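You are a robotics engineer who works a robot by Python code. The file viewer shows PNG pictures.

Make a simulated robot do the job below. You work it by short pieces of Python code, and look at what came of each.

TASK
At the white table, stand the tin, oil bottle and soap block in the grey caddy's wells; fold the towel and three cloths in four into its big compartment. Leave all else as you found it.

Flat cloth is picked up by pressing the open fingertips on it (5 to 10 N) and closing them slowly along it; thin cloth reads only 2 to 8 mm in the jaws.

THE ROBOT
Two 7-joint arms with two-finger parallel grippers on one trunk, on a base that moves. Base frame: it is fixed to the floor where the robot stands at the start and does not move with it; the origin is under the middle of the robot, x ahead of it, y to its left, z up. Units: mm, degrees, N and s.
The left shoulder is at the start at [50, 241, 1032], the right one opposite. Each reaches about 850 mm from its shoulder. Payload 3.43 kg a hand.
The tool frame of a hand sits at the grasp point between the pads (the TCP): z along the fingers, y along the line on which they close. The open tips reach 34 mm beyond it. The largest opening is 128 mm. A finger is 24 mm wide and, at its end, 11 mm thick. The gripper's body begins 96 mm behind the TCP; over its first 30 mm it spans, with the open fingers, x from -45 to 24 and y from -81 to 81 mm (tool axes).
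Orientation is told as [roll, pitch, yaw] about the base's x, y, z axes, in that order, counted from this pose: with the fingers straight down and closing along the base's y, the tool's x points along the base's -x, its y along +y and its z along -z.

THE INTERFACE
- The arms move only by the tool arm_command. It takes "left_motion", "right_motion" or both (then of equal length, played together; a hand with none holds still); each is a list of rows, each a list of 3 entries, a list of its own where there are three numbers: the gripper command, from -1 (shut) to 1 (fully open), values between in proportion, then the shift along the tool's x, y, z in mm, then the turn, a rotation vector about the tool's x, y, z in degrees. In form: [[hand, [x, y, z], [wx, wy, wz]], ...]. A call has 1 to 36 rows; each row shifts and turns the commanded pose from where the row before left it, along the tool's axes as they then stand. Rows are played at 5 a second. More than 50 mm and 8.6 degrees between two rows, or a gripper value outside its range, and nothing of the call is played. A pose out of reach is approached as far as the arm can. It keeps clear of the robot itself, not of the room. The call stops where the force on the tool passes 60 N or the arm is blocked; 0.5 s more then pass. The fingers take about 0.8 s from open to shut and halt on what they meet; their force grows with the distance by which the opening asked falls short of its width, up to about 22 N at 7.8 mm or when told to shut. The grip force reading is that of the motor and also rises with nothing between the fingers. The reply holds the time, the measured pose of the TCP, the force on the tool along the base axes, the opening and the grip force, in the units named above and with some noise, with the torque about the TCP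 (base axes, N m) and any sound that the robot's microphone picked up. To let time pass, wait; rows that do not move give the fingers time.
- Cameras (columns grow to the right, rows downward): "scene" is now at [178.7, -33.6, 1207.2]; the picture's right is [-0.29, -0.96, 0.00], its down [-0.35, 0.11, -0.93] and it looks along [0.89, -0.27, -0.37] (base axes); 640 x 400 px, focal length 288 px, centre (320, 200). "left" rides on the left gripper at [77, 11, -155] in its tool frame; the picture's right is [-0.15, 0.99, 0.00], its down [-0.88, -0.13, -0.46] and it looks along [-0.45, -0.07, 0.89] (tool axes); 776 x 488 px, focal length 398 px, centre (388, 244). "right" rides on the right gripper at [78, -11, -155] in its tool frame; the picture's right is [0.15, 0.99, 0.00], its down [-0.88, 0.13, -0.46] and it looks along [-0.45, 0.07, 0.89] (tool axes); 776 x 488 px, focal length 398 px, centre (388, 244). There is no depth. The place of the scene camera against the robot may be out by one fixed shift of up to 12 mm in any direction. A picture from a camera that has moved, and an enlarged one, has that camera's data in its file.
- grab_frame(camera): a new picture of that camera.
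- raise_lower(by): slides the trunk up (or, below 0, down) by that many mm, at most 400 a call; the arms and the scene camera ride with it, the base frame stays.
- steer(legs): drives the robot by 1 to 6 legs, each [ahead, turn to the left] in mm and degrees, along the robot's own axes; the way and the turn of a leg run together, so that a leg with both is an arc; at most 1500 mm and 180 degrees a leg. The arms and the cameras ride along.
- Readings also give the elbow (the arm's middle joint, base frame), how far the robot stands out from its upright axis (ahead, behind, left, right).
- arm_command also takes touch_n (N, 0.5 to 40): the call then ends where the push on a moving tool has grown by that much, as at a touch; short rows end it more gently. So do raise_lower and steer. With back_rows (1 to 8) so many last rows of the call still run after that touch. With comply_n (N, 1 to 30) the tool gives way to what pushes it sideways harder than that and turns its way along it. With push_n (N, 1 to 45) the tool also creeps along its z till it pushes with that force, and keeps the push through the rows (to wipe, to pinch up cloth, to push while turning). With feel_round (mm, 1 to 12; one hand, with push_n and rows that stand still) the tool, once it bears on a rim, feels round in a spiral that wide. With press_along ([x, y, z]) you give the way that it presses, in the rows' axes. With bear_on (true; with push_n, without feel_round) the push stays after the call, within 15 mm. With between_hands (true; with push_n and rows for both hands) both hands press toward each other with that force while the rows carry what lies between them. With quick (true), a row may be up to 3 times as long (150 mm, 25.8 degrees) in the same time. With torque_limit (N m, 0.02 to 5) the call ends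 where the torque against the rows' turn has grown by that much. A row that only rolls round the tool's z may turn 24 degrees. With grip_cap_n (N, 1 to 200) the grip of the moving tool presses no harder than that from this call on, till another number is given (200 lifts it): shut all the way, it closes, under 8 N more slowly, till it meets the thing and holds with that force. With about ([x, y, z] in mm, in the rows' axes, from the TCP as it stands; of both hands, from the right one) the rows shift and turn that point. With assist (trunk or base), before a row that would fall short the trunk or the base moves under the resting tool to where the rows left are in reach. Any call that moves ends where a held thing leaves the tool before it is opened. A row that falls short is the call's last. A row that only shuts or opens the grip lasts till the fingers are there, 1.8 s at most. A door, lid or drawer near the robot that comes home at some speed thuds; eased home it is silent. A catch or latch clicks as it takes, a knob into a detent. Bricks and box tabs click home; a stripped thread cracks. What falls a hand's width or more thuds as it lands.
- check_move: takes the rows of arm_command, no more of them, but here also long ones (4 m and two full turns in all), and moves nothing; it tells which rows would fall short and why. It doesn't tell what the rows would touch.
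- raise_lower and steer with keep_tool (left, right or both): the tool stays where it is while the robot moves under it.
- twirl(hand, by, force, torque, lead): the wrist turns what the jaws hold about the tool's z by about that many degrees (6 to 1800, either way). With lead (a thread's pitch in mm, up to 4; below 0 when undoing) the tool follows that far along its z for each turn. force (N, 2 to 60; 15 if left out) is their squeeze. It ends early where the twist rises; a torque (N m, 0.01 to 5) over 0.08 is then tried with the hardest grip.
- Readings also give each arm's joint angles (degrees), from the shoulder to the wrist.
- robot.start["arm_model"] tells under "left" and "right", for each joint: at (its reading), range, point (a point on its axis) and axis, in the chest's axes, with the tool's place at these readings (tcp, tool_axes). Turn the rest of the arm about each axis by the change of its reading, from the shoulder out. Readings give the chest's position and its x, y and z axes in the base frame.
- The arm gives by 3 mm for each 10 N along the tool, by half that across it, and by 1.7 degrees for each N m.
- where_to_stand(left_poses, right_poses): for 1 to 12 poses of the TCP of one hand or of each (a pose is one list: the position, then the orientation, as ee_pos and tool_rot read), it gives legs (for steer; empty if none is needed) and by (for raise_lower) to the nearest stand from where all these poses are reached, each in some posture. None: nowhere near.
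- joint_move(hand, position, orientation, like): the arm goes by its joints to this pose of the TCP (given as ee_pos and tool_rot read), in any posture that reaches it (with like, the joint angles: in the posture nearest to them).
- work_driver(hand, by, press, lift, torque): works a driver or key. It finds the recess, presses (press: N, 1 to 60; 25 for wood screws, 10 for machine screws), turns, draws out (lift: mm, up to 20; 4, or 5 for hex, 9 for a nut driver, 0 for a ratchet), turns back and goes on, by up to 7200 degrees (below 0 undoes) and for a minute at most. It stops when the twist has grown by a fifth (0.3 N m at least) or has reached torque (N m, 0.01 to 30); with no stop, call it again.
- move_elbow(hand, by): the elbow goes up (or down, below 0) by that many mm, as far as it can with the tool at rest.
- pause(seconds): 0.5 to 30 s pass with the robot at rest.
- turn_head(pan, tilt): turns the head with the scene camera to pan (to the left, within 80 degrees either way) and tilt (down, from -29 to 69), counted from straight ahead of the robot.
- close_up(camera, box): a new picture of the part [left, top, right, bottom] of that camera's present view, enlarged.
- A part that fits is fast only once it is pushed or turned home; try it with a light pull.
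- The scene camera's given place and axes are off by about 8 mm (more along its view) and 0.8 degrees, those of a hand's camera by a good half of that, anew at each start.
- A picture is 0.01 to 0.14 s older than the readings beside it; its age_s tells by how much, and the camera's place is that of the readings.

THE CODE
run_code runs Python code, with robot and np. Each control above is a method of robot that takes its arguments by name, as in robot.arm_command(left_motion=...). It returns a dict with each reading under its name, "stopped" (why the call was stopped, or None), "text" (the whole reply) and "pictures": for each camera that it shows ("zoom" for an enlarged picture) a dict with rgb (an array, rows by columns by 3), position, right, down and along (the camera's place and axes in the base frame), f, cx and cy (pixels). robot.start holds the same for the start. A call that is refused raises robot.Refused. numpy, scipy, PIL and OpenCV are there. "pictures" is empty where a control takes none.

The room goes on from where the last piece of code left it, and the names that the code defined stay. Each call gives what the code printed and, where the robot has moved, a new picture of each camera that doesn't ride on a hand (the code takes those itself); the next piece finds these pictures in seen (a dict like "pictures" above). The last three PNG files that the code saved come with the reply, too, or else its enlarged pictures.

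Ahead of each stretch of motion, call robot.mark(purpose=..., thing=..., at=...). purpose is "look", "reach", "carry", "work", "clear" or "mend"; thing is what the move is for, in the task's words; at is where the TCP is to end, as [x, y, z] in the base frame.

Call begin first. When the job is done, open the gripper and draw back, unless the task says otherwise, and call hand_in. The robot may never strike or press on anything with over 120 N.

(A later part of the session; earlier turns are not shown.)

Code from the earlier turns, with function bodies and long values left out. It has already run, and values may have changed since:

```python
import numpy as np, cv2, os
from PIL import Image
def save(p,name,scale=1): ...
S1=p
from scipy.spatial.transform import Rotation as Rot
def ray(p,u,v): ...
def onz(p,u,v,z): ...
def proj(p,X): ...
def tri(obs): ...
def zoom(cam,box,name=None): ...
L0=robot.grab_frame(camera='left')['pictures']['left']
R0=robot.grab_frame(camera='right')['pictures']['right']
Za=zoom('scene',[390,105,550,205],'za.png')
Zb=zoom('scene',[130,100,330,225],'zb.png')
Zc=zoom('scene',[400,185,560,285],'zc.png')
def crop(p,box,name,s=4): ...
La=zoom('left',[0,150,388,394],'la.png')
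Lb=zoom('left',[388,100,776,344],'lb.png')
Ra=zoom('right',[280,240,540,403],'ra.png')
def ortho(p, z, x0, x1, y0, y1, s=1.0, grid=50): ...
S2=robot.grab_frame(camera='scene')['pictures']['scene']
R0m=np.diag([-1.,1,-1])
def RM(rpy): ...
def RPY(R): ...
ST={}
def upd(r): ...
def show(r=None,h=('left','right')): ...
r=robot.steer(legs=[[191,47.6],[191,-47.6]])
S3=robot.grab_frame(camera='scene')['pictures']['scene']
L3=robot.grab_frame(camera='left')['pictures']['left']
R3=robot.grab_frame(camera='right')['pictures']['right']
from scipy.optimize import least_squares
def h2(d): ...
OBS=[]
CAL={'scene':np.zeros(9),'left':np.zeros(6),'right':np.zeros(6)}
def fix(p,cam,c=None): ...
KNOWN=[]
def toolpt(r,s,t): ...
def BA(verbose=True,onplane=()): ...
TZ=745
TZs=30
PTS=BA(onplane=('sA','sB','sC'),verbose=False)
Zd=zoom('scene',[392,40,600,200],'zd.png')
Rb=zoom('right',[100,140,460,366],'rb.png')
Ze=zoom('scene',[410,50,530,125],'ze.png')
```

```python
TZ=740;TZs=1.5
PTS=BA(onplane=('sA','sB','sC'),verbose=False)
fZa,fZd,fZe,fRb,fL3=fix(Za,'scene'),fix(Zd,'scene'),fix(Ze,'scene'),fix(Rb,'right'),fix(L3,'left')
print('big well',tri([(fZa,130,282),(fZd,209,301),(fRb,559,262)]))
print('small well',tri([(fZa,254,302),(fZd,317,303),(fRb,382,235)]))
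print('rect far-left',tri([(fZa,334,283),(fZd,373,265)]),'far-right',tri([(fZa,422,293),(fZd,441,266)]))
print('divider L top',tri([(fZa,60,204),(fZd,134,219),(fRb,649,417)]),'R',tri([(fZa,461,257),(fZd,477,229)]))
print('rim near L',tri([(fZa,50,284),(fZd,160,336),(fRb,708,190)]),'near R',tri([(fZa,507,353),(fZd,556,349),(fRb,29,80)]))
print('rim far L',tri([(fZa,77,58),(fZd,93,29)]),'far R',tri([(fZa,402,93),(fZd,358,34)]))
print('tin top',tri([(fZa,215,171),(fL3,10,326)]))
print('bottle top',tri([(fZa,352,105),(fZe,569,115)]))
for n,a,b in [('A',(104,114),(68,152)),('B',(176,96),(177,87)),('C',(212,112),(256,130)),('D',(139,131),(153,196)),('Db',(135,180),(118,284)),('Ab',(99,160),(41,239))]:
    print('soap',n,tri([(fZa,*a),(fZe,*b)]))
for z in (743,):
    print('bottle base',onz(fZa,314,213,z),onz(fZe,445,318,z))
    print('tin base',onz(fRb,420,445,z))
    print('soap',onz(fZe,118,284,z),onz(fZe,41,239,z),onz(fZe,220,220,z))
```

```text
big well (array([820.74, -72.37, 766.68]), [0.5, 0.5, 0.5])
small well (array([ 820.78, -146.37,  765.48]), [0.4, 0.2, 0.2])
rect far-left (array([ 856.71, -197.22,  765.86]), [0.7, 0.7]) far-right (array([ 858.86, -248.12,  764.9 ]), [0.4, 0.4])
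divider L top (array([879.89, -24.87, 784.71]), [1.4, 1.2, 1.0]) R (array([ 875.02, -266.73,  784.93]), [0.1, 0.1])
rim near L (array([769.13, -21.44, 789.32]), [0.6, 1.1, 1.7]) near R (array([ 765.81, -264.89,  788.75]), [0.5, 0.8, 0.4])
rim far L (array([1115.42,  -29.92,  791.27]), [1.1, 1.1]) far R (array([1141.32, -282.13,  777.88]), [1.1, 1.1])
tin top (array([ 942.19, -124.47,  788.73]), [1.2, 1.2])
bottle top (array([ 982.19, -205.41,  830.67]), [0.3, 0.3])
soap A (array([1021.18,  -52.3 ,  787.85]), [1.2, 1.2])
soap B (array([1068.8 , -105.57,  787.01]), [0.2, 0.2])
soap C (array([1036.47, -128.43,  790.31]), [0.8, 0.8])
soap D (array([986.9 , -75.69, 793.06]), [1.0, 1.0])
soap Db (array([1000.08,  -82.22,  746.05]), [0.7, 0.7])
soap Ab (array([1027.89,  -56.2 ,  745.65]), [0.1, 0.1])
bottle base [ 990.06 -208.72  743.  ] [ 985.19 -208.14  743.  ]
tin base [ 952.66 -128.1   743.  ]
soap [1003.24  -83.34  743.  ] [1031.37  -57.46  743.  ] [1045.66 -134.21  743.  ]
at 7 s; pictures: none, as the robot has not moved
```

```python
from scipy.interpolate import PchipInterpolator
GW={'left':128.,'right':128.}
def cur(s): return np.r_[ST[s+'_ee_pos'],ST[s+'_tool_rot'],GW[s]].astype(float)
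def path(W,step=42,astep=8.0,ease=True,nmin=1,starts=None):
    # W: dict hand -> list of [x,y,z,roll,pitch,yaw,width]; returns dict hand -> poses
    A={s:np.array([(starts or {}).get(s,cur(s))]+[list(w) for w in W[s]],float) for s in W}
    for s in A: A[s][:,3:6]=np.degrees(np.unwrap(np.radians(A[s][:,3:6]),axis=0)) if False else A[s][:,3:6]
    seg=np.max([np.maximum(np.linalg.norm(np.diff(a[:,:3],axis=0),axis=1)/step,
        np.array([np.degrees(Rot.from_matrix(RM(a[i,3:6]).T@RM(a[i+1,3:6])).magnitude()) for i in range(len(a)-1)])/astep) for a in A.values()],axis=0)
    seg=np.maximum(seg,0.3);T=np.r_[0,np.cumsum(seg)]
    F={s:PchipInterpolator(T,a,axis=0) for s,a in A.items()}
    tt=np.linspace(0,T[-1],400)
    c=np.zeros(399)
    for s in F:
        d=F[s](tt);Rr=Rot.from_euler('xyz',d[:,3:6],degrees=True)
        c=np.maximum(c,np.maximum(np.linalg.norm(np.diff(d[:,:3],axis=0),axis=1)/step,np.degrees((Rr[:-1].inv()*Rr[1:]).magnitude())/astep))
    c=np.r_[0,np.cumsum(c+1e-6)]
    n=max(nmin,int(np.ceil(c[-1]+(1.0 if ease else 0))))
    w=np.ones(n)
    if ease and n>=3: w[0]=0.55;w[-1]=0.45
    u=np.cumsum(w)/w.sum()*c[-1]
    ts=np.interp(u,c,tt)
    return {s:F[s](ts) for s in F},{s:A[s][0] for s in A}
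def torows(p0,P):
    rows=[];a=p0
    for b in P:
        Ra_=RM(a[3:6]);Rb_=RM(b[3:6])
        rows.append([float(np.clip(b[6]/64-1,-1,1)),[float(v) for v in Ra_.T@(b[:3]-a[:3])],[float(v) for v in Rot.from_matrix(Ra_.T@Rb_).as_rotvec(degrees=True)]]);a=b
    return rows
def mkrows(left=None,right=None,hold=0,**k):
    W={s:w for s,w in(('left',left),('right',right)) if w is not None}
    P,p0=path(W,**k)
    return {s+'_motion':torows(p0[s],list(P[s])+[P[s][-1]]*hold) for s in W},W
def chk(left=None,right=None,**k):
    rows,W=mkrows(left,right,**k)
    r=robot.check_move(**rows);print(len(list(rows.values())[0]),'rows:',r['text']);return r
def go(left=None,right=None,opt={},quiet=False,**k):
    rows,W=mkrows(left,right,**k)
    n=len(list(rows.values())[0])
    for i in range(0,n,36):
        r=robot.arm_command(**{s:v[i:i+36] for s,v in rows.items()},**opt);upd(r)
        if r['stopped']: break
    for s in W: GW[s]=W[s][-1][6]
    if not quiet: show(r,list(W))
    extra=[l for l in r['text'].split('\n') if not any(l.startswith(x) for x in('clock','left_','right_','trunk','robot x','stands','chest','head'))]
    if extra: print(extra)
    return r
def grip(left=None,right=None,n=1,opt={},quiet=False):
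    a={}
    for s,w in(('left',left),('right',right)):
        if w is not None:
            GW[s]=w;a[s+'_motion']=[[float(w/64-1),[0,0,0],[0,0,0]]]*n
    r=robot.arm_command(**a,**opt);upd(r)
    if not quiet: show(r,[k[:-7] for k in a])
    return r
def pic(c): return robot.grab_frame(camera=c)['pictures'][c]
chk(right=[[945,-126,865,0,-10,0,72],[945,-126,804,0,-10,0,72]])
chk(right=[[985,-207,880,0,-10,0,72],[985,-207,815,0,-10,0,72]])
chk(right=[[1025,-86,860,0,-20,-48,72],[1025,-86,804,0,-20,-48,72]])
chk(right=[[1025,-86,860,0,-15,-48,72],[1025,-86,804,0,-15,-48,72]])
robot.mark(purpose='reach',thing='tin',at=[941,-126,806])
go(right=[[925,-126,880,0,-8,0,76]])
R4=pic('right');S4=pic('scene');save(R4,'r.png');ST4=dict(ST)
Zf=zoom('scene',[392,40,600,200],'zd.png')
```

```text
9 rows: every row is in reach
10 rows: every row is in reach
10 rows: every row is in reach
10 rows: every row is in reach
stopped: None
right [925.2, -126.7, 879.4] [-0.3, -7.8, 0.0] F [0.0, 0.4, 0.7] w 76.4 g 0.0 q [102.1, 41.1, -94.9, 73.8, -86.6, 89.1, -146.6] elb [634.0, -274.0, 1082.0]
t 9.2 chest [335.1, 150.9, 1031.7]
["right joints allow a turn about the tool's z of: [320.0, -20.0]"]
at 9 s; pictures: scene, r.png, zd.png
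```

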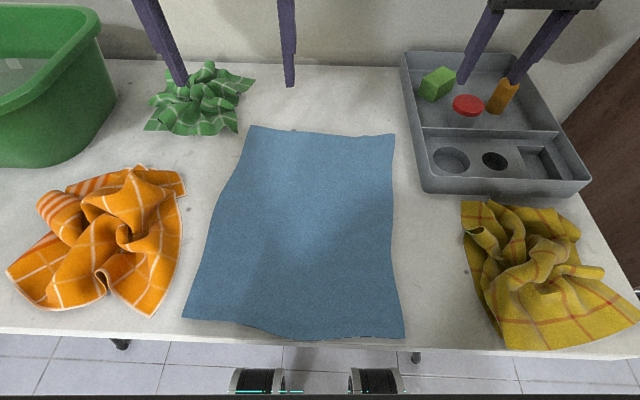

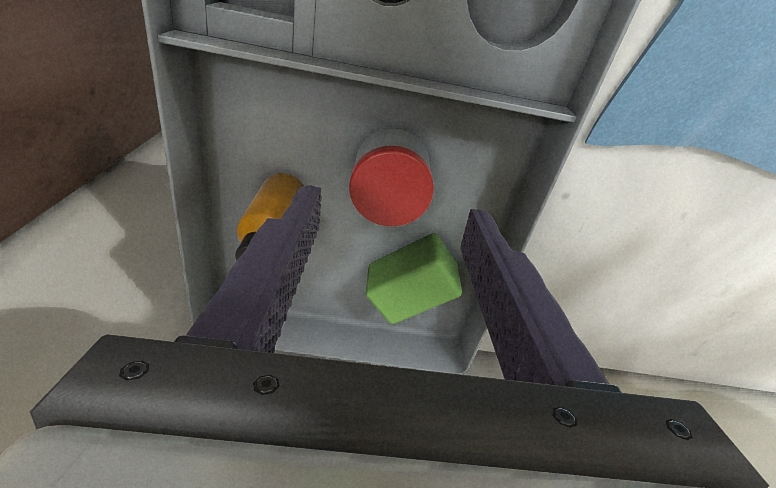

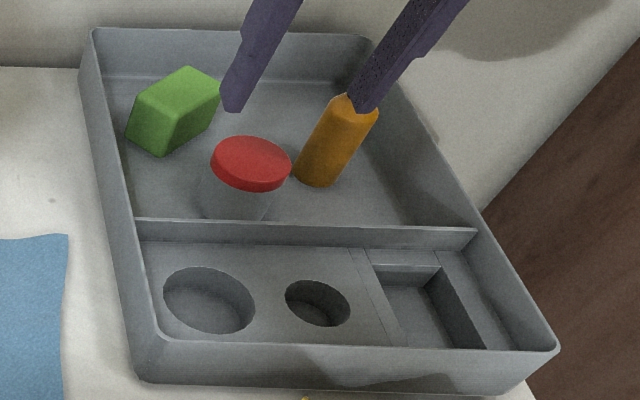

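```python
OBS.append((R4,'right',dict(bFR=(587,144),sD=(566,196),tin=(391.5,186),divR=(159,37),divL=(576,118),rFR=(207,5))))
OBS.append((Zf,'scene',dict(sD=(51,201),tin=(252,157),divR=(477,229),divL=(134,219),bFR=(68,235),wB=(209,300.5),wS=(317,303),rFR=(441,266))))
OBS.append((Rb,'right',dict(divL=(649,417),wB=(559,262),wS=(382,235),sD=(695,476),bFR=(704,413))))
OBS.append((Za,'scene',dict(tin=(215,171),divL=(60,204),divR=(461,257),wB=(130,282),wS=(254,302),rFR=(422,293))))
PTS=BA(onplane=('sA','sB','sC','sD'),verbose=False);print(CAL)
for n in('tin','wB','wS','divL','divR','rFR','sD'): print(n,PTS[n],[np.round(proj(fix(p,c),PTS[n])-d[n],1).tolist() for p,c,d in OBS if n in d])
fR4=fix(R4,'right');fZf=fix(Zf,'scene');fRb=fix(Rb,'right')
print('tin dia',onz(fR4,349,186,PTS['tin'][2]),onz(fR4,434,186,PTS['tin'][2]))
print('wB',[onz(fRb,*q,766) for q in[(486,260),(633,264),(559,199),(555,327)]])
print('wS',[onz(fRb,*q,766) for q in[(331,235),(434,238),(382,189),(382,281)]])
print('rect',[onz(fRb,*q,766) for q in[(125,104),(259,126)]],[onz(fR4,*q,766) for q in[(207,5),(294,21)]],[onz(fZf,*q,766) for q in[(373,265),(441,266)]])
print('soap',[onz(fR4,*q,786) for q in[(367,292),(391,325),(462,294),(443,259)]])
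Rc=zoom('right',[300,200,500,326],'rb.png')
```

```text
{'scene': array([-0.28,  0.34, -0.05,  1.16,  6.03, -0.37,  2.08, -1.39, -5.53]), 'left': array([ 0.06, -0.26, -0.15,  1.1 ,  1.04,  6.18]), 'right': array([-0.43, -0.08, -0.46, -2.56, -2.65, -6.29])}
tin [ 942.9  -125.94  789.23] [[1.1, 3.0], [1.0, 1.9], [0.7, 0.4]]
wB [820.88 -72.55 766.33] [[0.3, -0.2], [0.6, 0.3], [0.2, 1.0]]
wS [ 820.53 -146.46  765.57] [[-0.2, -0.0], [0.1, -0.2], [0.6, -0.2]]
divL [880.36 -24.97 784.68] [[0.1, -0.2], [-1.9, -0.0], [-1.7, -0.7], [0.8, -2.2]]
divR [ 874.2  -266.68  785.21] [[0.2, 0.1], [0.4, 0.2], [-0.1, -0.1]]
rFR [ 857.29 -246.9   765.67] [[-0.4, 0.0], [0.2, -0.0], [-2.2, 0.3]]
sD [951.94  14.81 739.37] [[-0.0, 0.0], [0.2, -0.7], [0.6, -1.1]]
tin dia [ 945.47 -154.72  789.23] [936.25 -99.46 789.23]
wB [array([ 825.08, -103.05,  766.  ]), array([816.75, -42.15, 766.  ]), array([791.94, -76.7 , 766.  ]), array([853.66, -70.24, 766.  ])]
wS [array([ 823.88, -167.14,  766.  ]), array([ 818.22, -125.18,  766.  ]), array([ 799.32, -147.2 ,  766.  ]), array([ 842.66, -145.56,  766.  ])]
rect [array([ 779.58, -245.37,  766.  ]), array([ 780.17, -195.12,  766.  ])] [array([ 857.2 , -246.56,  766.  ]), array([ 857.66, -197.36,  766.  ])] [array([ 856.98, -198.02,  766.  ]), array([ 856.94, -246.4 ,  766.  ])]
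soap [array([1039.58, -131.64,  786.  ]), array([1073.71, -106.71,  786.  ]), array([1028.26,  -56.09,  786.  ]), array([996.41, -79.1 , 786.  ])]
at 9 s; pictures: rb.png
```

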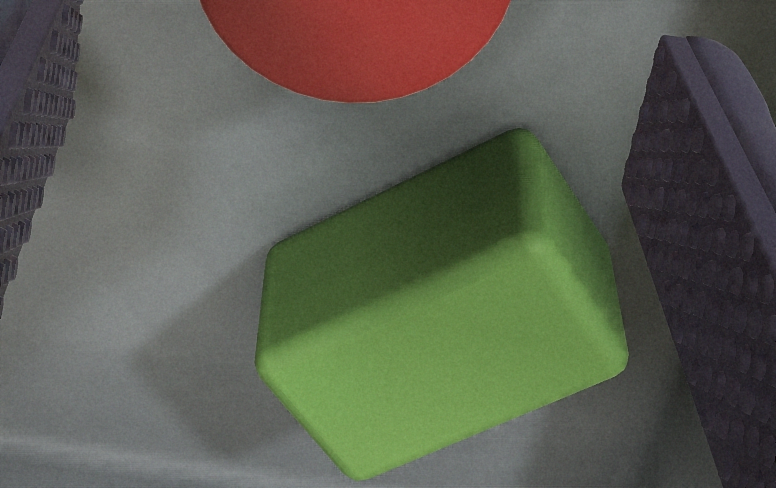

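```python
robot.mark(purpose='reach',thing='tin',at=[939,-126.5,806])
go(right=[[938,-126.5,840,0,-8,0,76],[939,-126.5,806,0,-8,0,76]],step=30)
grip(right=0)
R5=pic('right');save(R5,'r.png')
Zf=zoom('scene',[392,40,600,200],'zd.png')
```

```text
stopped: None
right [939.6, -126.0, 805.7] [0.2, -7.9, -0.1] F [0.0, 0.2, 0.8] w 76.4 g 0.1 q [94.5, 39.8, -96.3, 71.2, -89.7, 81.1, -147.6] elb [642.0, -269.0, 1049.0]
t 10.3 chest [335.3, 150.8, 1031.7]
["right joints allow a turn about the tool's z of: [320.0, -20.0]"]
stopped: None
right [939.5, -125.9, 806.1] [0.2, -7.9, 0.0] F [0.6, 1.4, 1.1] w 55.4 g 22.3 q [94.5, 39.8, -96.3, 71.2, -89.7, 81.1, -147.6] elb [642.0, -269.0, 1049.0]
t 11.6 chest [335.3, 150.8, 1031.7]
at 12 s; pictures: scene, r.png, zd.png
```

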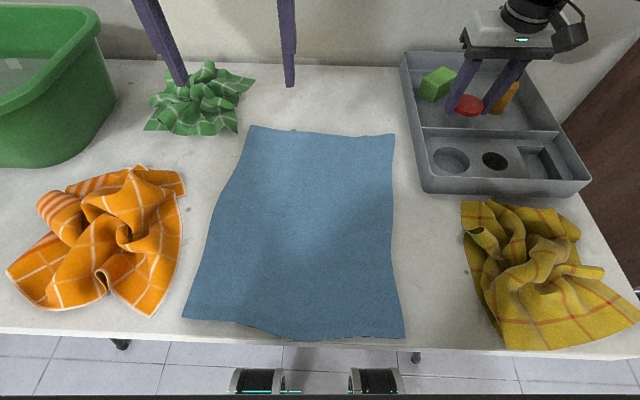

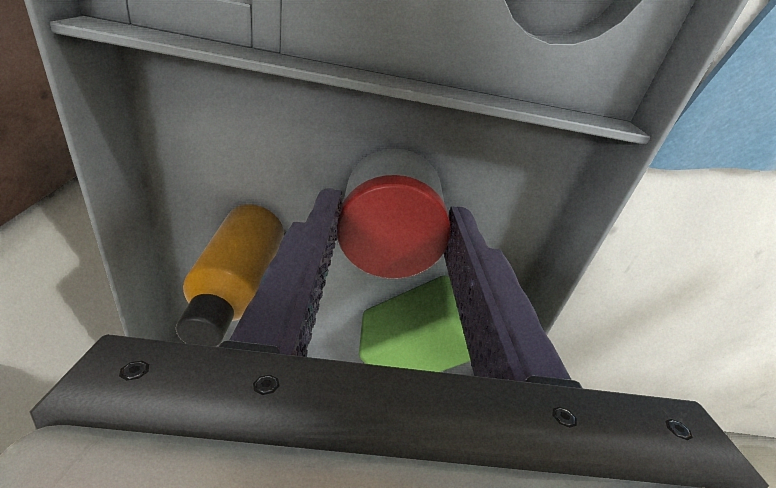

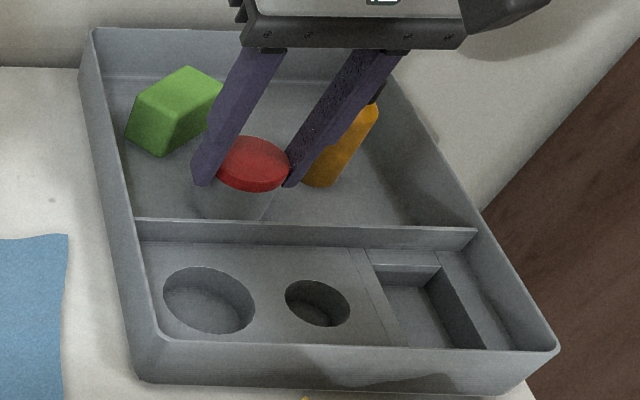

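```python
fR5=fix(R5,'right')
tc=onz(fR5,394,226,789);print('tin',tc)
bt=tri([(fR5,200,328),(fix(Ze,'scene'),569,115),(fix(Za,'scene'),352,105)]);print('bottle top',bt, onz(fR5,250,232,743))
off=np.array(ST['right_ee_pos'])[:2]-tc[:2]
tx,ty=PTS['wB'][:2]+off
robot.mark(purpose='carry',thing='tin',at=[tx,ty,806])
go(right=[[935,-124,850,0,-8,0,0],[880,-99,868,0,-8,0,0],[tx+3,ty-1,860,0,-8,0,0],[tx,ty,835,0,-8,0,0]],step=36)
R6=pic('right');save(R6,'r.png')
Zf=zoom('scene',[410,120,510,183],'zd.png')
fR6=fix(R6,'right')
```

```text
tin [ 939.62 -125.73  789.  ]
bottle top (array([ 981.21, -205.83,  830.88]), [0.9, 0.7, 0.5]) [ 988.41 -211.21  743.  ]
stopped: None
right [820.0, -72.8, 834.2] [0.1, -8.0, 0.0] F [0.3, 0.6, -0.6] w 55.4 g 21.6 q [101.9, 50.0, -98.5, 105.9, -89.2, 84.0, -123.5] elb [603.0, -311.0, 1073.0]
t 13.4 chest [335.4, 150.8, 1031.6]
["right joints allow a turn about the tool's z of: [290.0, -40.0]"]
at 13 s; pictures: scene, r.png, zd.png
```

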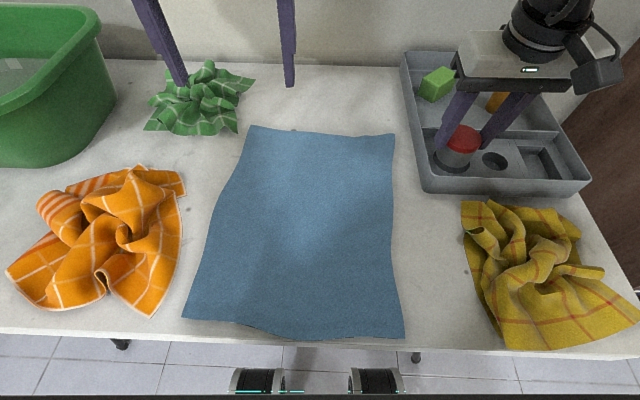

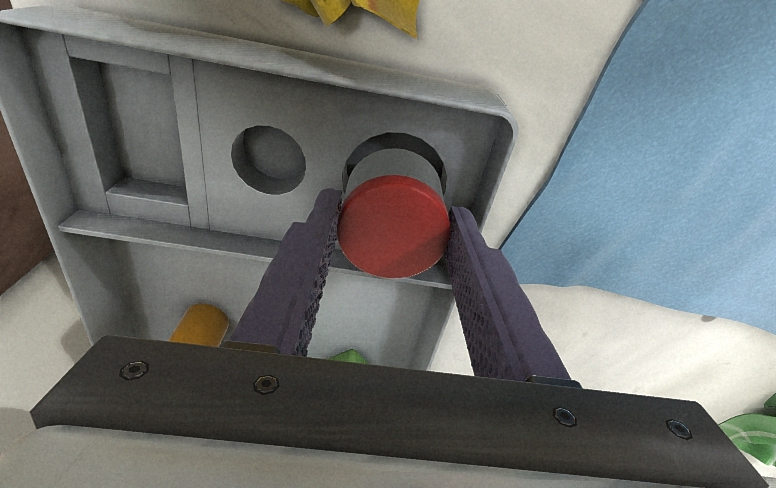

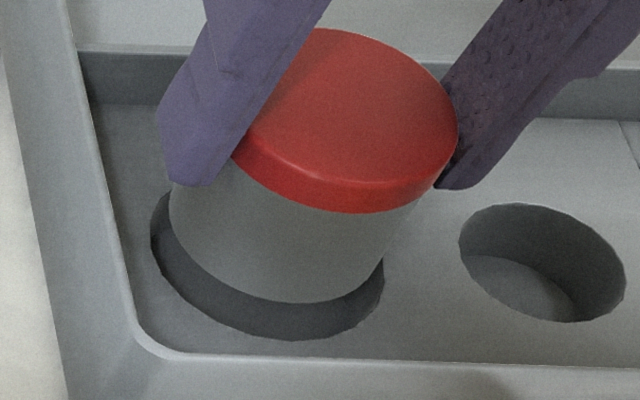

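```python
print('well near',onz(fR6,397,132,766),'tin near',onz(fR6,396,149,771.5),'well L/R',onz(fR6,342,175,766),onz(fR6,447,182,766),'tin LR',onz(fR6,346,190,771.5),onz(fR6,442,196,771.5))
print('small',onz(fR6,268.5,159.5,766),[onz(fR6,*q,766) for q in[(70,56),(171,74),(189,205),(105,192)]])
def circ(c,r,z): a=np.linspace(0,2*np.pi,60);return np.c_[c[0]+r*np.cos(a),c[1]+r*np.sin(a),np.full(60,z)]
def draw(p,curves,name,s=1):
    im=cv2.resize(p['rgb'],None,fx=s,fy=s,interpolation=cv2.INTER_CUBIC)
    for c in curves:
        for u in proj(p,c)*s: cv2.circle(im,(int(u[0]),int(u[1])),1,(0,255,255),-1)
    Image.fromarray(im).save(name)
draw(fix(Zf,'scene'),[circ(PTS['wB'],30.7,766),circ([820,-72.6],27,771.5),circ([820,-72.6],28,817)],'zd.png',2)
```

```text
well near [791.81 -76.19 766.  ] tin near [799.37 -75.48 771.5 ] well L/R [ 822.49 -104.    766.  ] [817.04 -42.06 766.  ] tin LR [ 829.01 -100.45  771.5 ] [823.82 -44.   771.5 ]
small [ 819.52 -146.86  766.  ] [array([ 779.07, -244.77,  766.  ]), array([ 780.01, -195.42,  766.  ]), array([ 858.34, -197.08,  766.  ]), array([ 857.32, -247.5 ,  766.  ])]
at 13 s; pictures: zd.png
```

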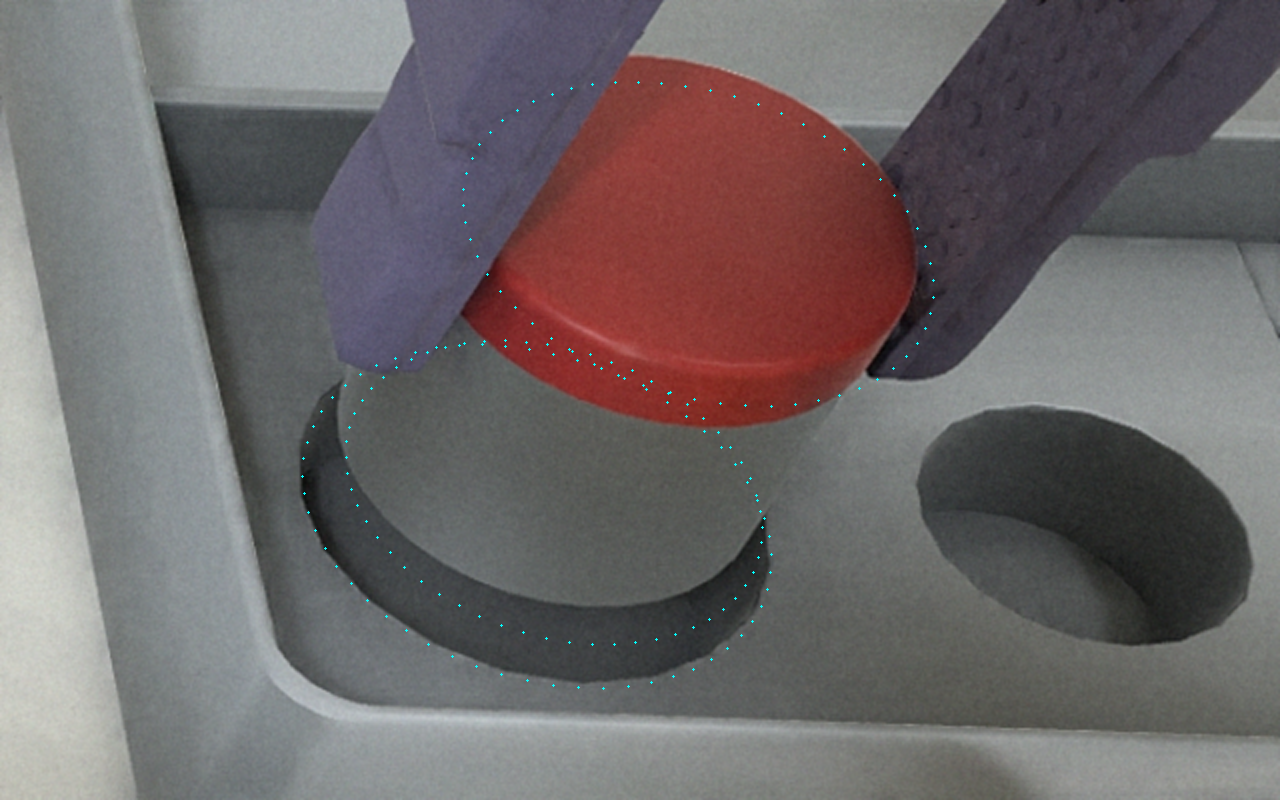

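```python
robot.mark(purpose='carry',thing='tin',at=[816.7,-73,806])
r=go(right=[[816.7,-73,830,0,-8,0,0],[816.7,-73,804.5,0,-8,0,0]],step=8,opt=dict(touch_n=6))
Zf=zoom('scene',[410,120,510,183],'zd.png')
```

```text
stopped: None
right [817.7, -72.3, 806.0] [0.2, -8.1, 0.0] F [-0.8, 2.5, 1.9] w 55.4 g 21.6 q [98.8, 50.4, -99.7, 106.8, -92.2, 81.1, -122.5] elb [604.0, -312.0, 1061.0]
t 15.0 chest [335.2, 150.9, 1031.7]
["right joints allow a turn about the tool's z of: [290.0, -50.0]"]
at 15 s; pictures: scene, zd.png
```

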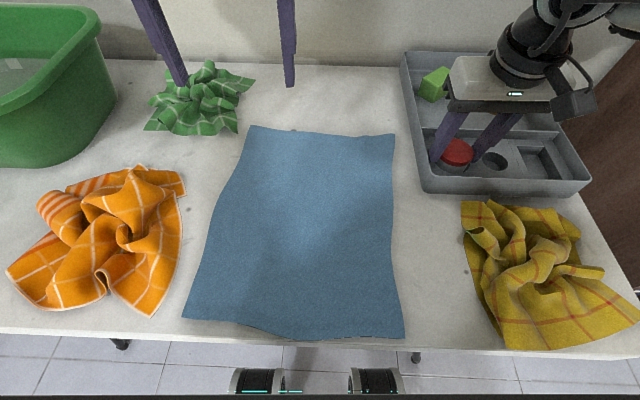

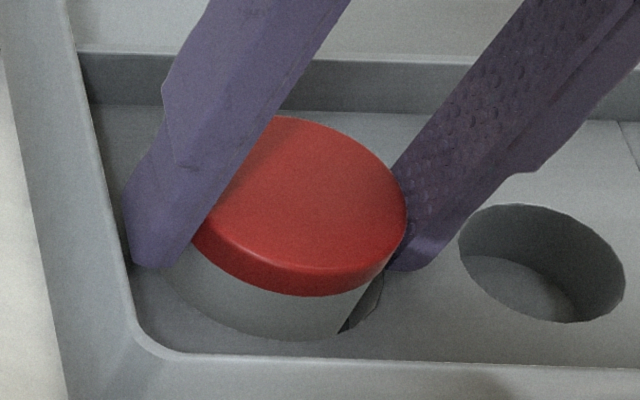

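```python
robot.mark(purpose='clear',thing='tin',at=[822,-75,850])
grip(right=63,quiet=True)
robot.mark(purpose='reach',thing='oil bottle',at=[980,-206.5,815])
go(right=[[818,-73,835,0,-8,0,63],[850,-100,875,0,-9,0,62],[945,-195,885,0,-10,0,60],[970,-206,868,0,-10,0,60]])
R7=pic('right');save(R7,'r.png');fR7=fix(R7,'right')
Zf=zoom('scene',[392,40,600,200],'zd.png')
```

```text
stopped: None
right [969.5, -205.7, 869.6] [-0.3, -9.9, 0.1] F [-1.0, 0.1, 1.0] w 60.5 g 0.1 q [99.5, 40.5, -94.3, 56.5, -88.2, 86.2, -163.3] elb [637.0, -272.0, 1071.0]
t 17.9 chest [335.2, 150.9, 1031.7]
["right joints allow a turn about the tool's z of: [330.0, 0.0]"]
at 18 s; pictures: scene, r.png, zd.png
```

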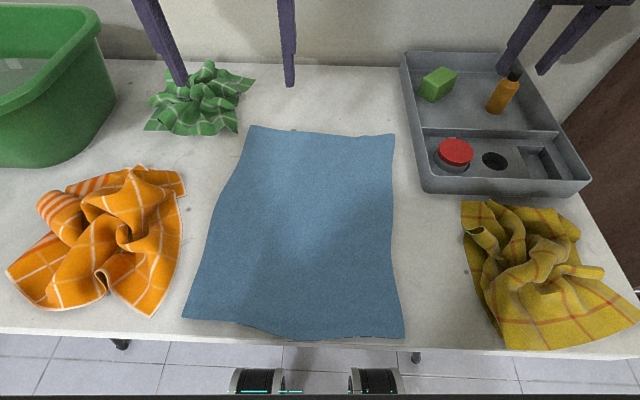

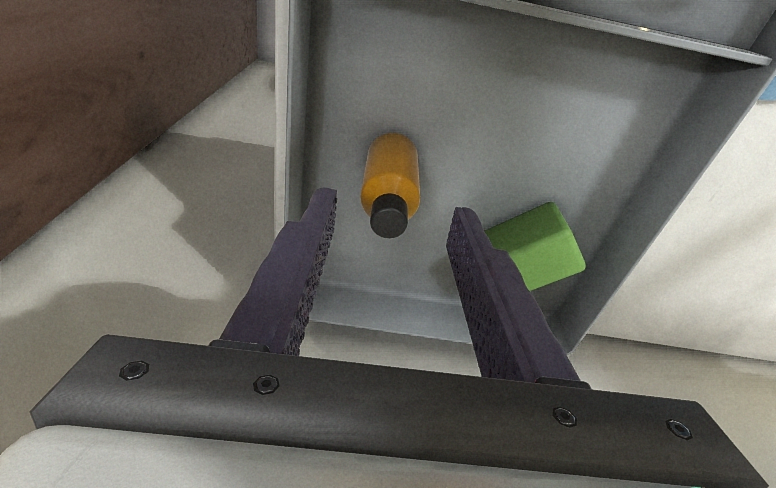

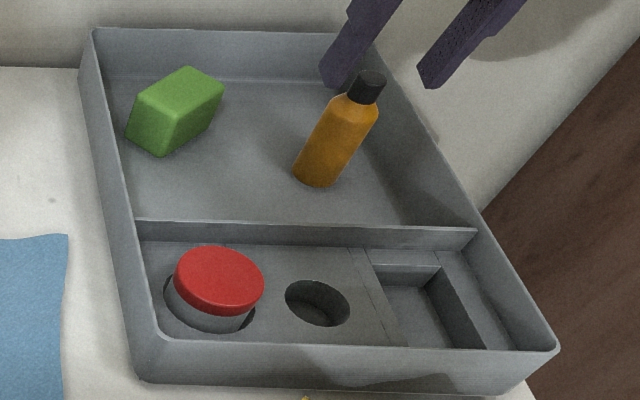

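```python
print(onz(fR7,388.5,221,831),onz(fR7,393,133,743),onz(fR7,361,196,812),onz(fR7,420,200,812))
bc=onz(fR7,388.5,221,831)
bx,by=bc[0]-2.0,bc[1]
robot.mark(purpose='reach',thing='oil bottle',at=[bx,by,815])
go(right=[[bx,by,815,0,-10,0,60]],step=28)
grip(right=0,opt=dict(grip_cap_n=12))
off=np.array(ST['right_ee_pos'])[:2]-bc[:2]
tx,ty=np.array([820,-146.7])+off
robot.mark(purpose='carry',thing='oil bottle',at=[tx,ty,815])
go(right=[[bx-4,by+2,858,0,-10,0,0],[890,-172,878,0,-10,0,0],[tx+4,ty-1,870,0,-10,0,0],[tx,ty,844,0,-10,0,0]],step=38)
R8=pic('right');save(R8,'r.png');fR8=fix(R8,'right')
Zf=zoom('scene',[450,120,550,183],'zd.png')
```

```text
[ 982.21 -207.39  831.  ] [ 967.4  -209.55  743.  ] [ 980.47 -224.47  812.  ] [ 977.28 -190.29  812.  ]
stopped: None
right [980.1, -208.2, 814.7] [0.2, -10.4, 0.0] F [0.9, -1.0, 1.5] w 60.5 g 0.1 q [93.7, 39.7, -94.6, 54.1, -89.0, 79.8, -164.6] elb [643.0, -268.0, 1046.0]
t 19.0 chest [335.3, 150.9, 1031.7]
["right joints allow a turn about the tool's z of: [330.0, 0.0]"]
stopped: None
right [980.1, -208.2, 814.7] [0.2, -10.4, 0.0] F [0.8, -1.1, 1.7] w 34.3 g 10.5 q [93.7, 39.7, -94.6, 54.1, -89.0, 79.8, -164.6] elb [643.0, -268.0, 1046.0]
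t 20.8 chest [335.3, 150.8, 1031.7]
stopped: None
right [818.4, -146.6, 843.9] [-0.2, -9.7, 0.0] F [-0.2, -0.2, 2.2] w 33.9 g 10.7 q [101.5, 61.2, -96.1, 106.7, -90.7, 85.6, -133.6] elb [557.0, -349.0, 1063.0]
t 22.8 chest [335.3, 150.8, 1031.6]
["right joints allow a turn about the tool's z of: [300.0, -30.0]"]
at 23 s; pictures: scene, r.png, zd.png
```

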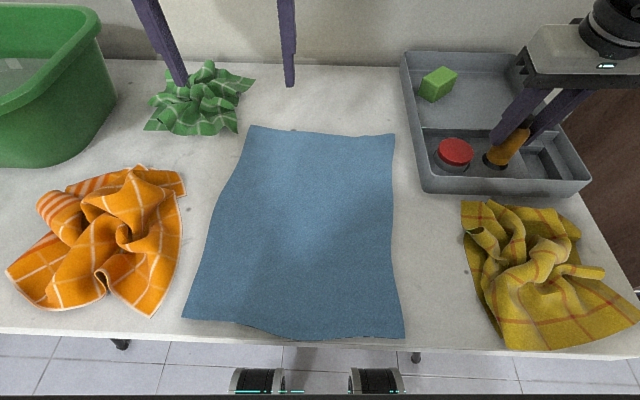

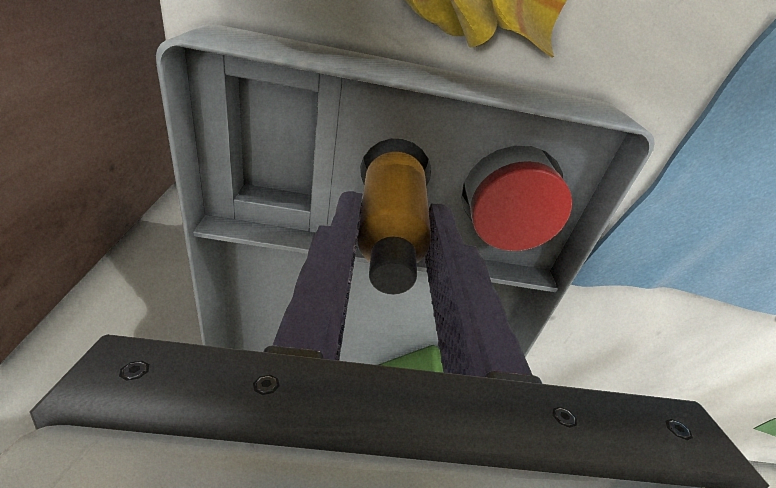

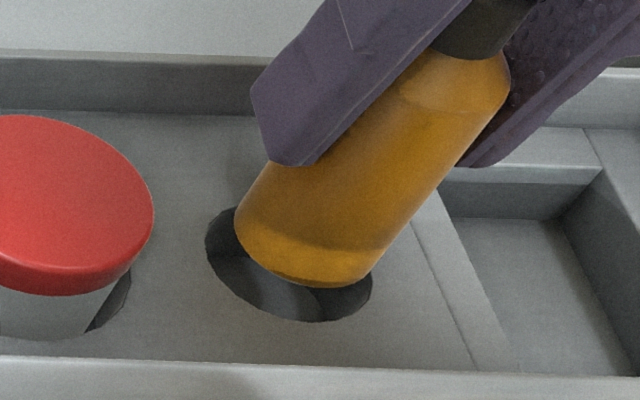

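```python
r=go(right=[[817,-146.6,838,0,-10.3,0,0],[817,-146.6,813.5,0,-10.3,0,0]],step=8,opt=dict(touch_n=6))
if ST['right_ee_pos'][2]<818:
    robot.mark(purpose='clear',thing='oil bottle',at=[815,-147,875])
    grip(right=46,quiet=True,opt=dict(grip_cap_n=200))
    robot.mark(purpose='reach',thing='soap block',at=[1028.5,-87.8,805.5])
    go(right=[[812,-146.6,850,0,-10,0,46],[825,-143,882,0,-11,-5,50],[930,-108,882,0,-14,-32,62],[1018,-78,850,0,-15,-49.3,66]])
R9=pic('right');save(R9,'r.png');fR9=fix(R9,'right')
Zf=zoom('scene',[392,40,600,200],'zd.png')
```

```text
stopped: None
right [817.5, -146.7, 814.5] [-0.1, -10.2, 0.0] F [0.3, 0.5, 2.7] w 33.9 g 10.8 q [98.8, 61.9, -98.6, 108.0, -93.9, 81.0, -132.6] elb [555.0, -351.0, 1056.0]
t 24.5 chest [335.1, 150.9, 1033.9]
["right joints allow a turn about the tool's z of: [300.0, -40.0]"]
stopped: None
right [1017.4, -79.1, 851.4] [0.2, -15.0, -49.5] F [0.0, 0.9, -0.1] w 64.0 g 0.0 q [97.0, 12.8, -98.1, 35.7, -95.0, 87.2, -107.0] elb [695.0, -134.0, 1067.0]
t 27.4 chest [335.2, 150.7, 1032.2]
["right joints allow a turn about the tool's z of: [280.0, -60.0]"]
at 27 s; pictures: scene, r.png, zd.png
```

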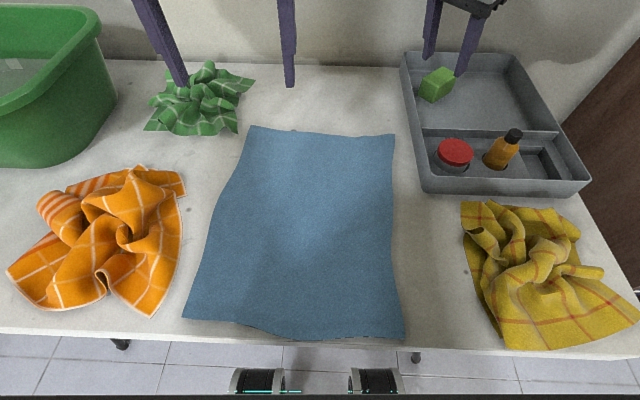

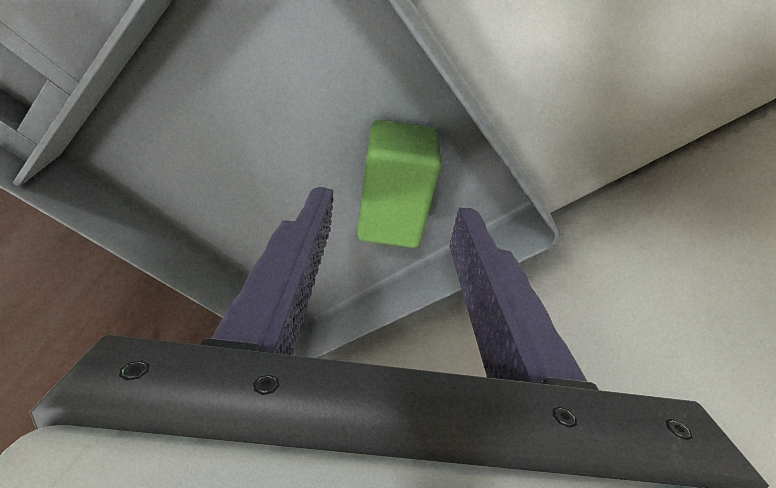

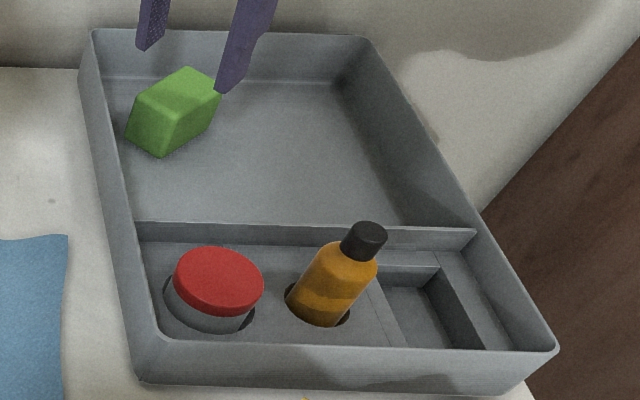

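```python
r=robot.grab_frame(camera='right');print(r['text'])
show()
R9=pic('right');fR9=fix(R9,'right')
C=np.array([onz(fR9,*q,785) for q in[(366,155),(440,162),(419,248),(358,240)]]);print(C,C.mean(0))
d=(C[2]+C[3]-C[0]-C[1])/2;print(np.degrees(np.arctan2(d[1],d[0])),np.linalg.norm(d))
print('far-left rim corner',tri([(fR9,554,240),(fix(Zf,'scene'),92,30)]))
Rc=zoom('right',[320,110,520,260],'rb.png')
```

```text
taken
left [819.8, 263.0, 944.5] [0.0, 0.0, 1.0] F [2.3, 1.5, 0.2] w 127.9 g 0.1 q [110.5, 24.6, -92.5, 83.9, 108.0, -97.9, 60.2] elb [652.0, 508.0, 1133.0]
right [1017.4, -79.1, 851.4] [0.2, -15.0, -49.5] F [0.0, 0.9, -0.1] w 64.0 g 0.0 q [97.0, 12.8, -98.1, 35.7, -95.0, 87.2, -107.0] elb [695.0, -134.0, 1067.0]
t 27.4 chest [335.2, 150.7, 1032.2]
[[ 999.33  -87.07  785.  ]
 [1029.41  -57.84  785.  ]
 [1074.13 -107.94  785.  ]
 [1042.71 -135.23  785.  ]] [1036.4   -97.02  785.  ]
-48.12212048663621 65.98499166120705
far-left rim corner (array([1122.18,  -33.42,  787.35]), [1.3, 1.3])
at 27 s; pictures: rb.png
```

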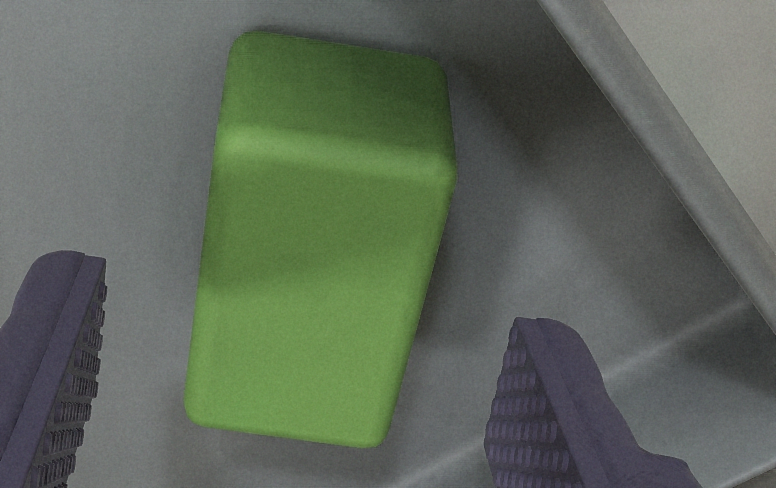

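```python
sc=np.array([1034.7,-95.0]);yw=-48.3
u=np.array([np.cos(np.radians(yw)),np.sin(np.radians(yw))])
g=sc-6.5*u
robot.mark(purpose='reach',thing='soap block',at=[g[0],g[1],806])
go(right=[[g[0],g[1],806,0,-15,yw,66]],step=26)
grip(right=0,opt=dict(grip_cap_n=14))
tx,ty=818.5-6.5,-221.5
robot.mark(purpose='carry',thing='soap block',at=[tx,ty,806])
go(right=[[g[0]-5,g[1]-6,850,0,-15,yw+2,0],[930,-200,870,0,-15,-14,0],[tx+15,ty,866,0,-15,-1,0],[tx,ty,836,0,-15,-1,0]],step=38)
R10=pic('right');save(R10,'r.png');fR10=fix(R10,'right')
Zf=zoom('scene',[480,120,600,195],'zd.png')
```

```text
stopped: None
right [1030.4, -89.7, 806.4] [0.3, -14.9, -48.5] F [-2.0, -0.2, 1.8] w 64.0 g 0.1 q [92.2, 10.2, -98.5, 27.8, -95.6, 82.1, -112.2] elb [698.0, -120.0, 1041.0]
t 28.4 chest [335.3, 150.8, 1032.3]
["right joints allow a turn about the tool's z of: [280.0, -60.0]"]
stopped: None
right [1030.4, -89.7, 806.4] [0.3, -15.0, -48.4] F [-1.3, 1.2, 1.4] w 42.9 g 12.9 q [92.2, 10.2, -98.5, 27.9, -95.6, 82.1, -112.2] elb [698.0, -120.0, 1041.0]
t 29.7 chest [335.3, 150.8, 1032.2]
stopped: None
right [812.1, -221.4, 837.1] [-0.2, -14.7, -1.0] F [-0.6, 0.3, 0.5] w 42.9 g 12.9 q [101.7, 73.7, -97.4, 109.0, -94.7, 80.9, -142.5] elb [498.0, -380.0, 1050.1]
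t 32.2 chest [335.3, 150.8, 1031.5]
["right joints allow a turn about the tool's z of: [310.0, -30.0]"]
at 32 s; pictures: scene, r.png, zd.png
```

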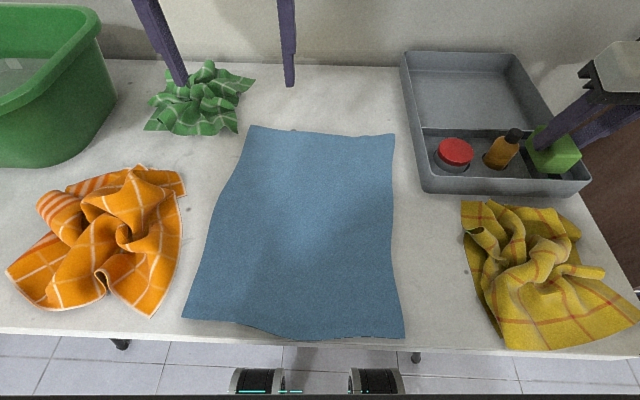

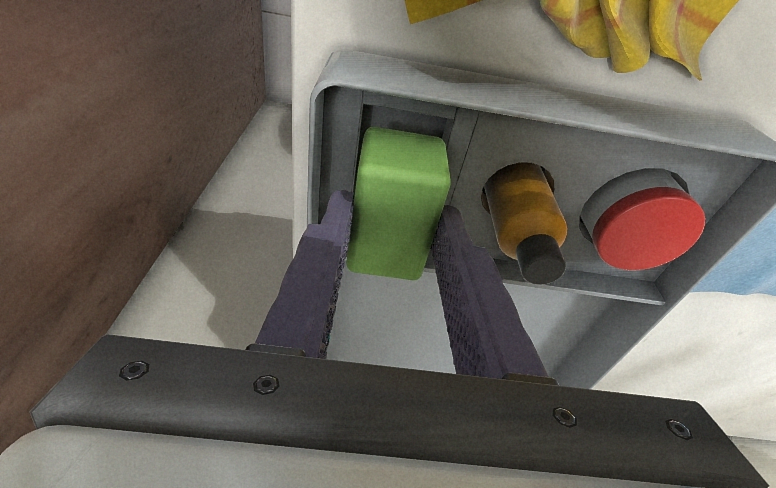

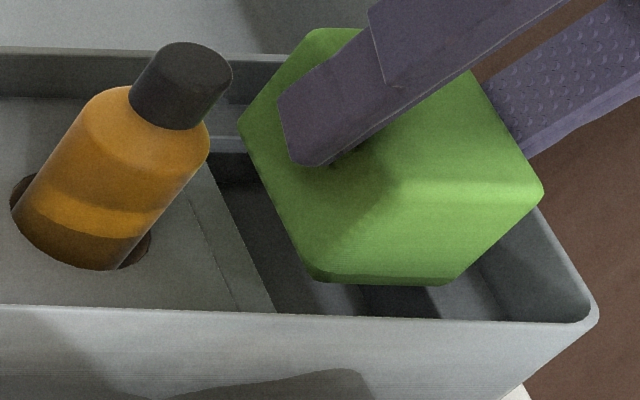

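```python
print('well',onz(fR10,363,105,766),onz(fR10,455,121,766))
print('soap near bottom',onz(fR10,367,127,776),onz(fR10,445,139,776))
print('soap far top',onz(fR10,347,271,817),onz(fR10,421,281,817))
f=fix(Zf,'scene');print(tri([(fR10,367,127),(f,452,285)]),tri([(fR10,445,139),(f,316,281)]),tri([(fR10,421,280),(f,312,30)]))
```

```text
well [ 779.6  -244.61  766.  ] [ 781.08 -194.88  766.  ]
soap near bottom [ 786.67 -240.98  776.  ] [ 787.2  -199.56  776.  ]
soap far top [ 853.11 -242.47  817.  ] [ 853.88 -200.64  817.  ]
(array([ 785.39, -240.97,  778.02]), [0.3, 0.3]) (array([ 785.82, -200.03,  778.36]), [0.2, 0.2]) (array([ 852.06, -200.97,  817.66]), [0.2, 0.2])
at 32 s; pictures: none, as the robot has not moved
```

```python
robot.mark(purpose='carry',thing='soap block',at=[811.3,-221.5,806])
r=go(right=[[811.3,-221.5,830,0,-15,-1,0],[811.3,-221.5,805,0,-15,-1,0]],step=8,opt=dict(touch_n=6))
if ST['right_ee_pos'][2]<810:
    robot.mark(purpose='clear',thing='soap block',at=[795,-221,885])
    grip(right=52,quiet=True,opt=dict(grip_cap_n=200))
Zt=zoom('scene',[130,100,450,360])
fZt=fix(Zt,'scene');print(Zt['rgb'].shape)
Image.fromarray(ortho(fZt,743,500,960,-20,380,2,50)).save('o.png')
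Zf=zoom('scene',[420,100,620,225],'zd.png')
```

```text
stopped: None
right [812.1, -221.8, 806.1] [-0.1, -15.2, -1.0] F [-0.6, -1.1, 1.8] w 42.9 g 12.8 q [98.0, 74.3, -98.8, 109.7, -97.8, 76.2, -141.6] elb [496.0, -381.0, 1043.0]
t 34.0 chest [335.1, 150.9, 1031.6]
["right joints allow a turn about the tool's z of: [310.0, -30.0]"]
(400, 640, 3)
at 35 s; pictures: scene, o.png, zd.png
```

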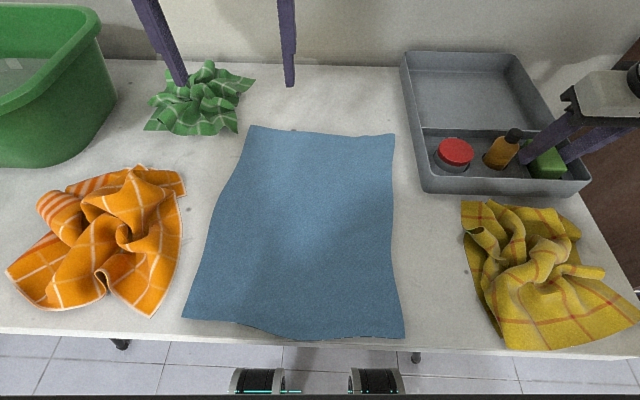

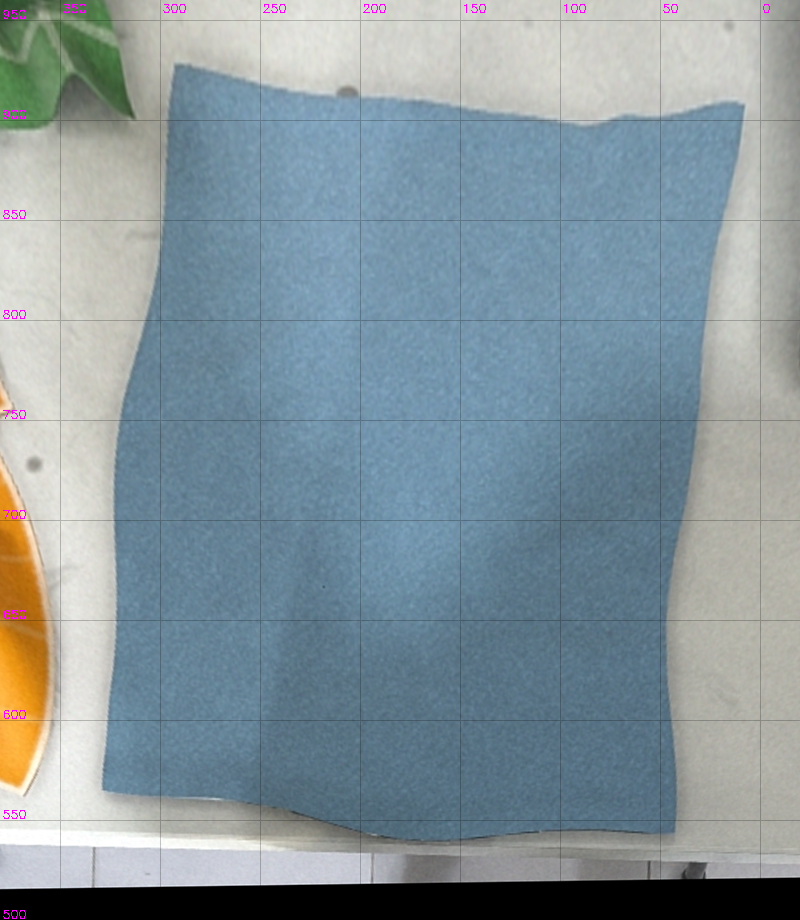

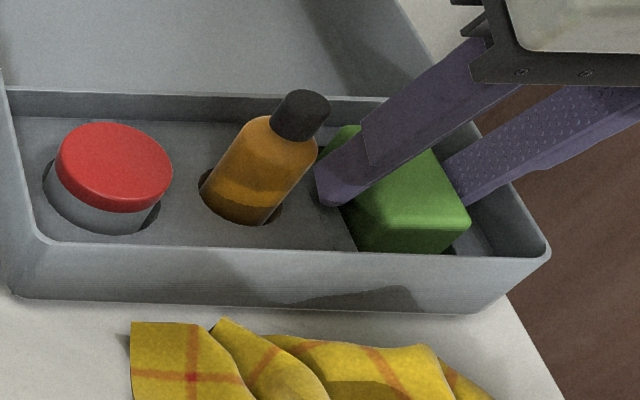

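```python
Lw=[[812,268,935,0,0,-8,110],[800,272,920,0,0,-22,90],[750,292,850,0,0,-80,54],[743,292,784,0,0,-94,52]]
Rw=[[802,-221.5,850,0,-15,-1,52],[778,-195,892,0,-10,-15,52],[730,25,850,0,0,-82,52],[726,62,784,0,0,-94,52]]
c=chk(Lw,Rw)
if 'every row' in c['text']:
    robot.mark(purpose='reach',thing='towel',at=[726,62,777])
    go(Lw,Rw)
save(pic('left'),'l.png');save(pic('right'),'r.png')
```

```text
15 rows: every row is in reach
stopped: None
left [742.9, 292.4, 783.9] [-0.2, 0.1, -93.9] F [0.1, -0.5, 1.2] w 53.0 g 0.0 q [92.1, 37.9, -95.0, 111.6, 90.3, -86.1, -21.2] elb [635.0, 572.0, 1041.0]
right [724.6, 61.9, 783.7] [-0.2, 0.1, -94.0] F [0.2, 0.7, 0.1] w 51.9 g 0.0 q [99.0, 31.0, -102.8, 113.3, -85.8, 79.5, -4.1] elb [664.0, -228.0, 1073.0]
t 38.2 chest [335.2, 150.7, 1033.6]
["left joints allow a turn about the tool's z of: [150.0, -190.0]", "right joints allow a turn about the tool's z of: [190.0, -160.0]"]
at 38 s; pictures: scene, l.png, r.png
```

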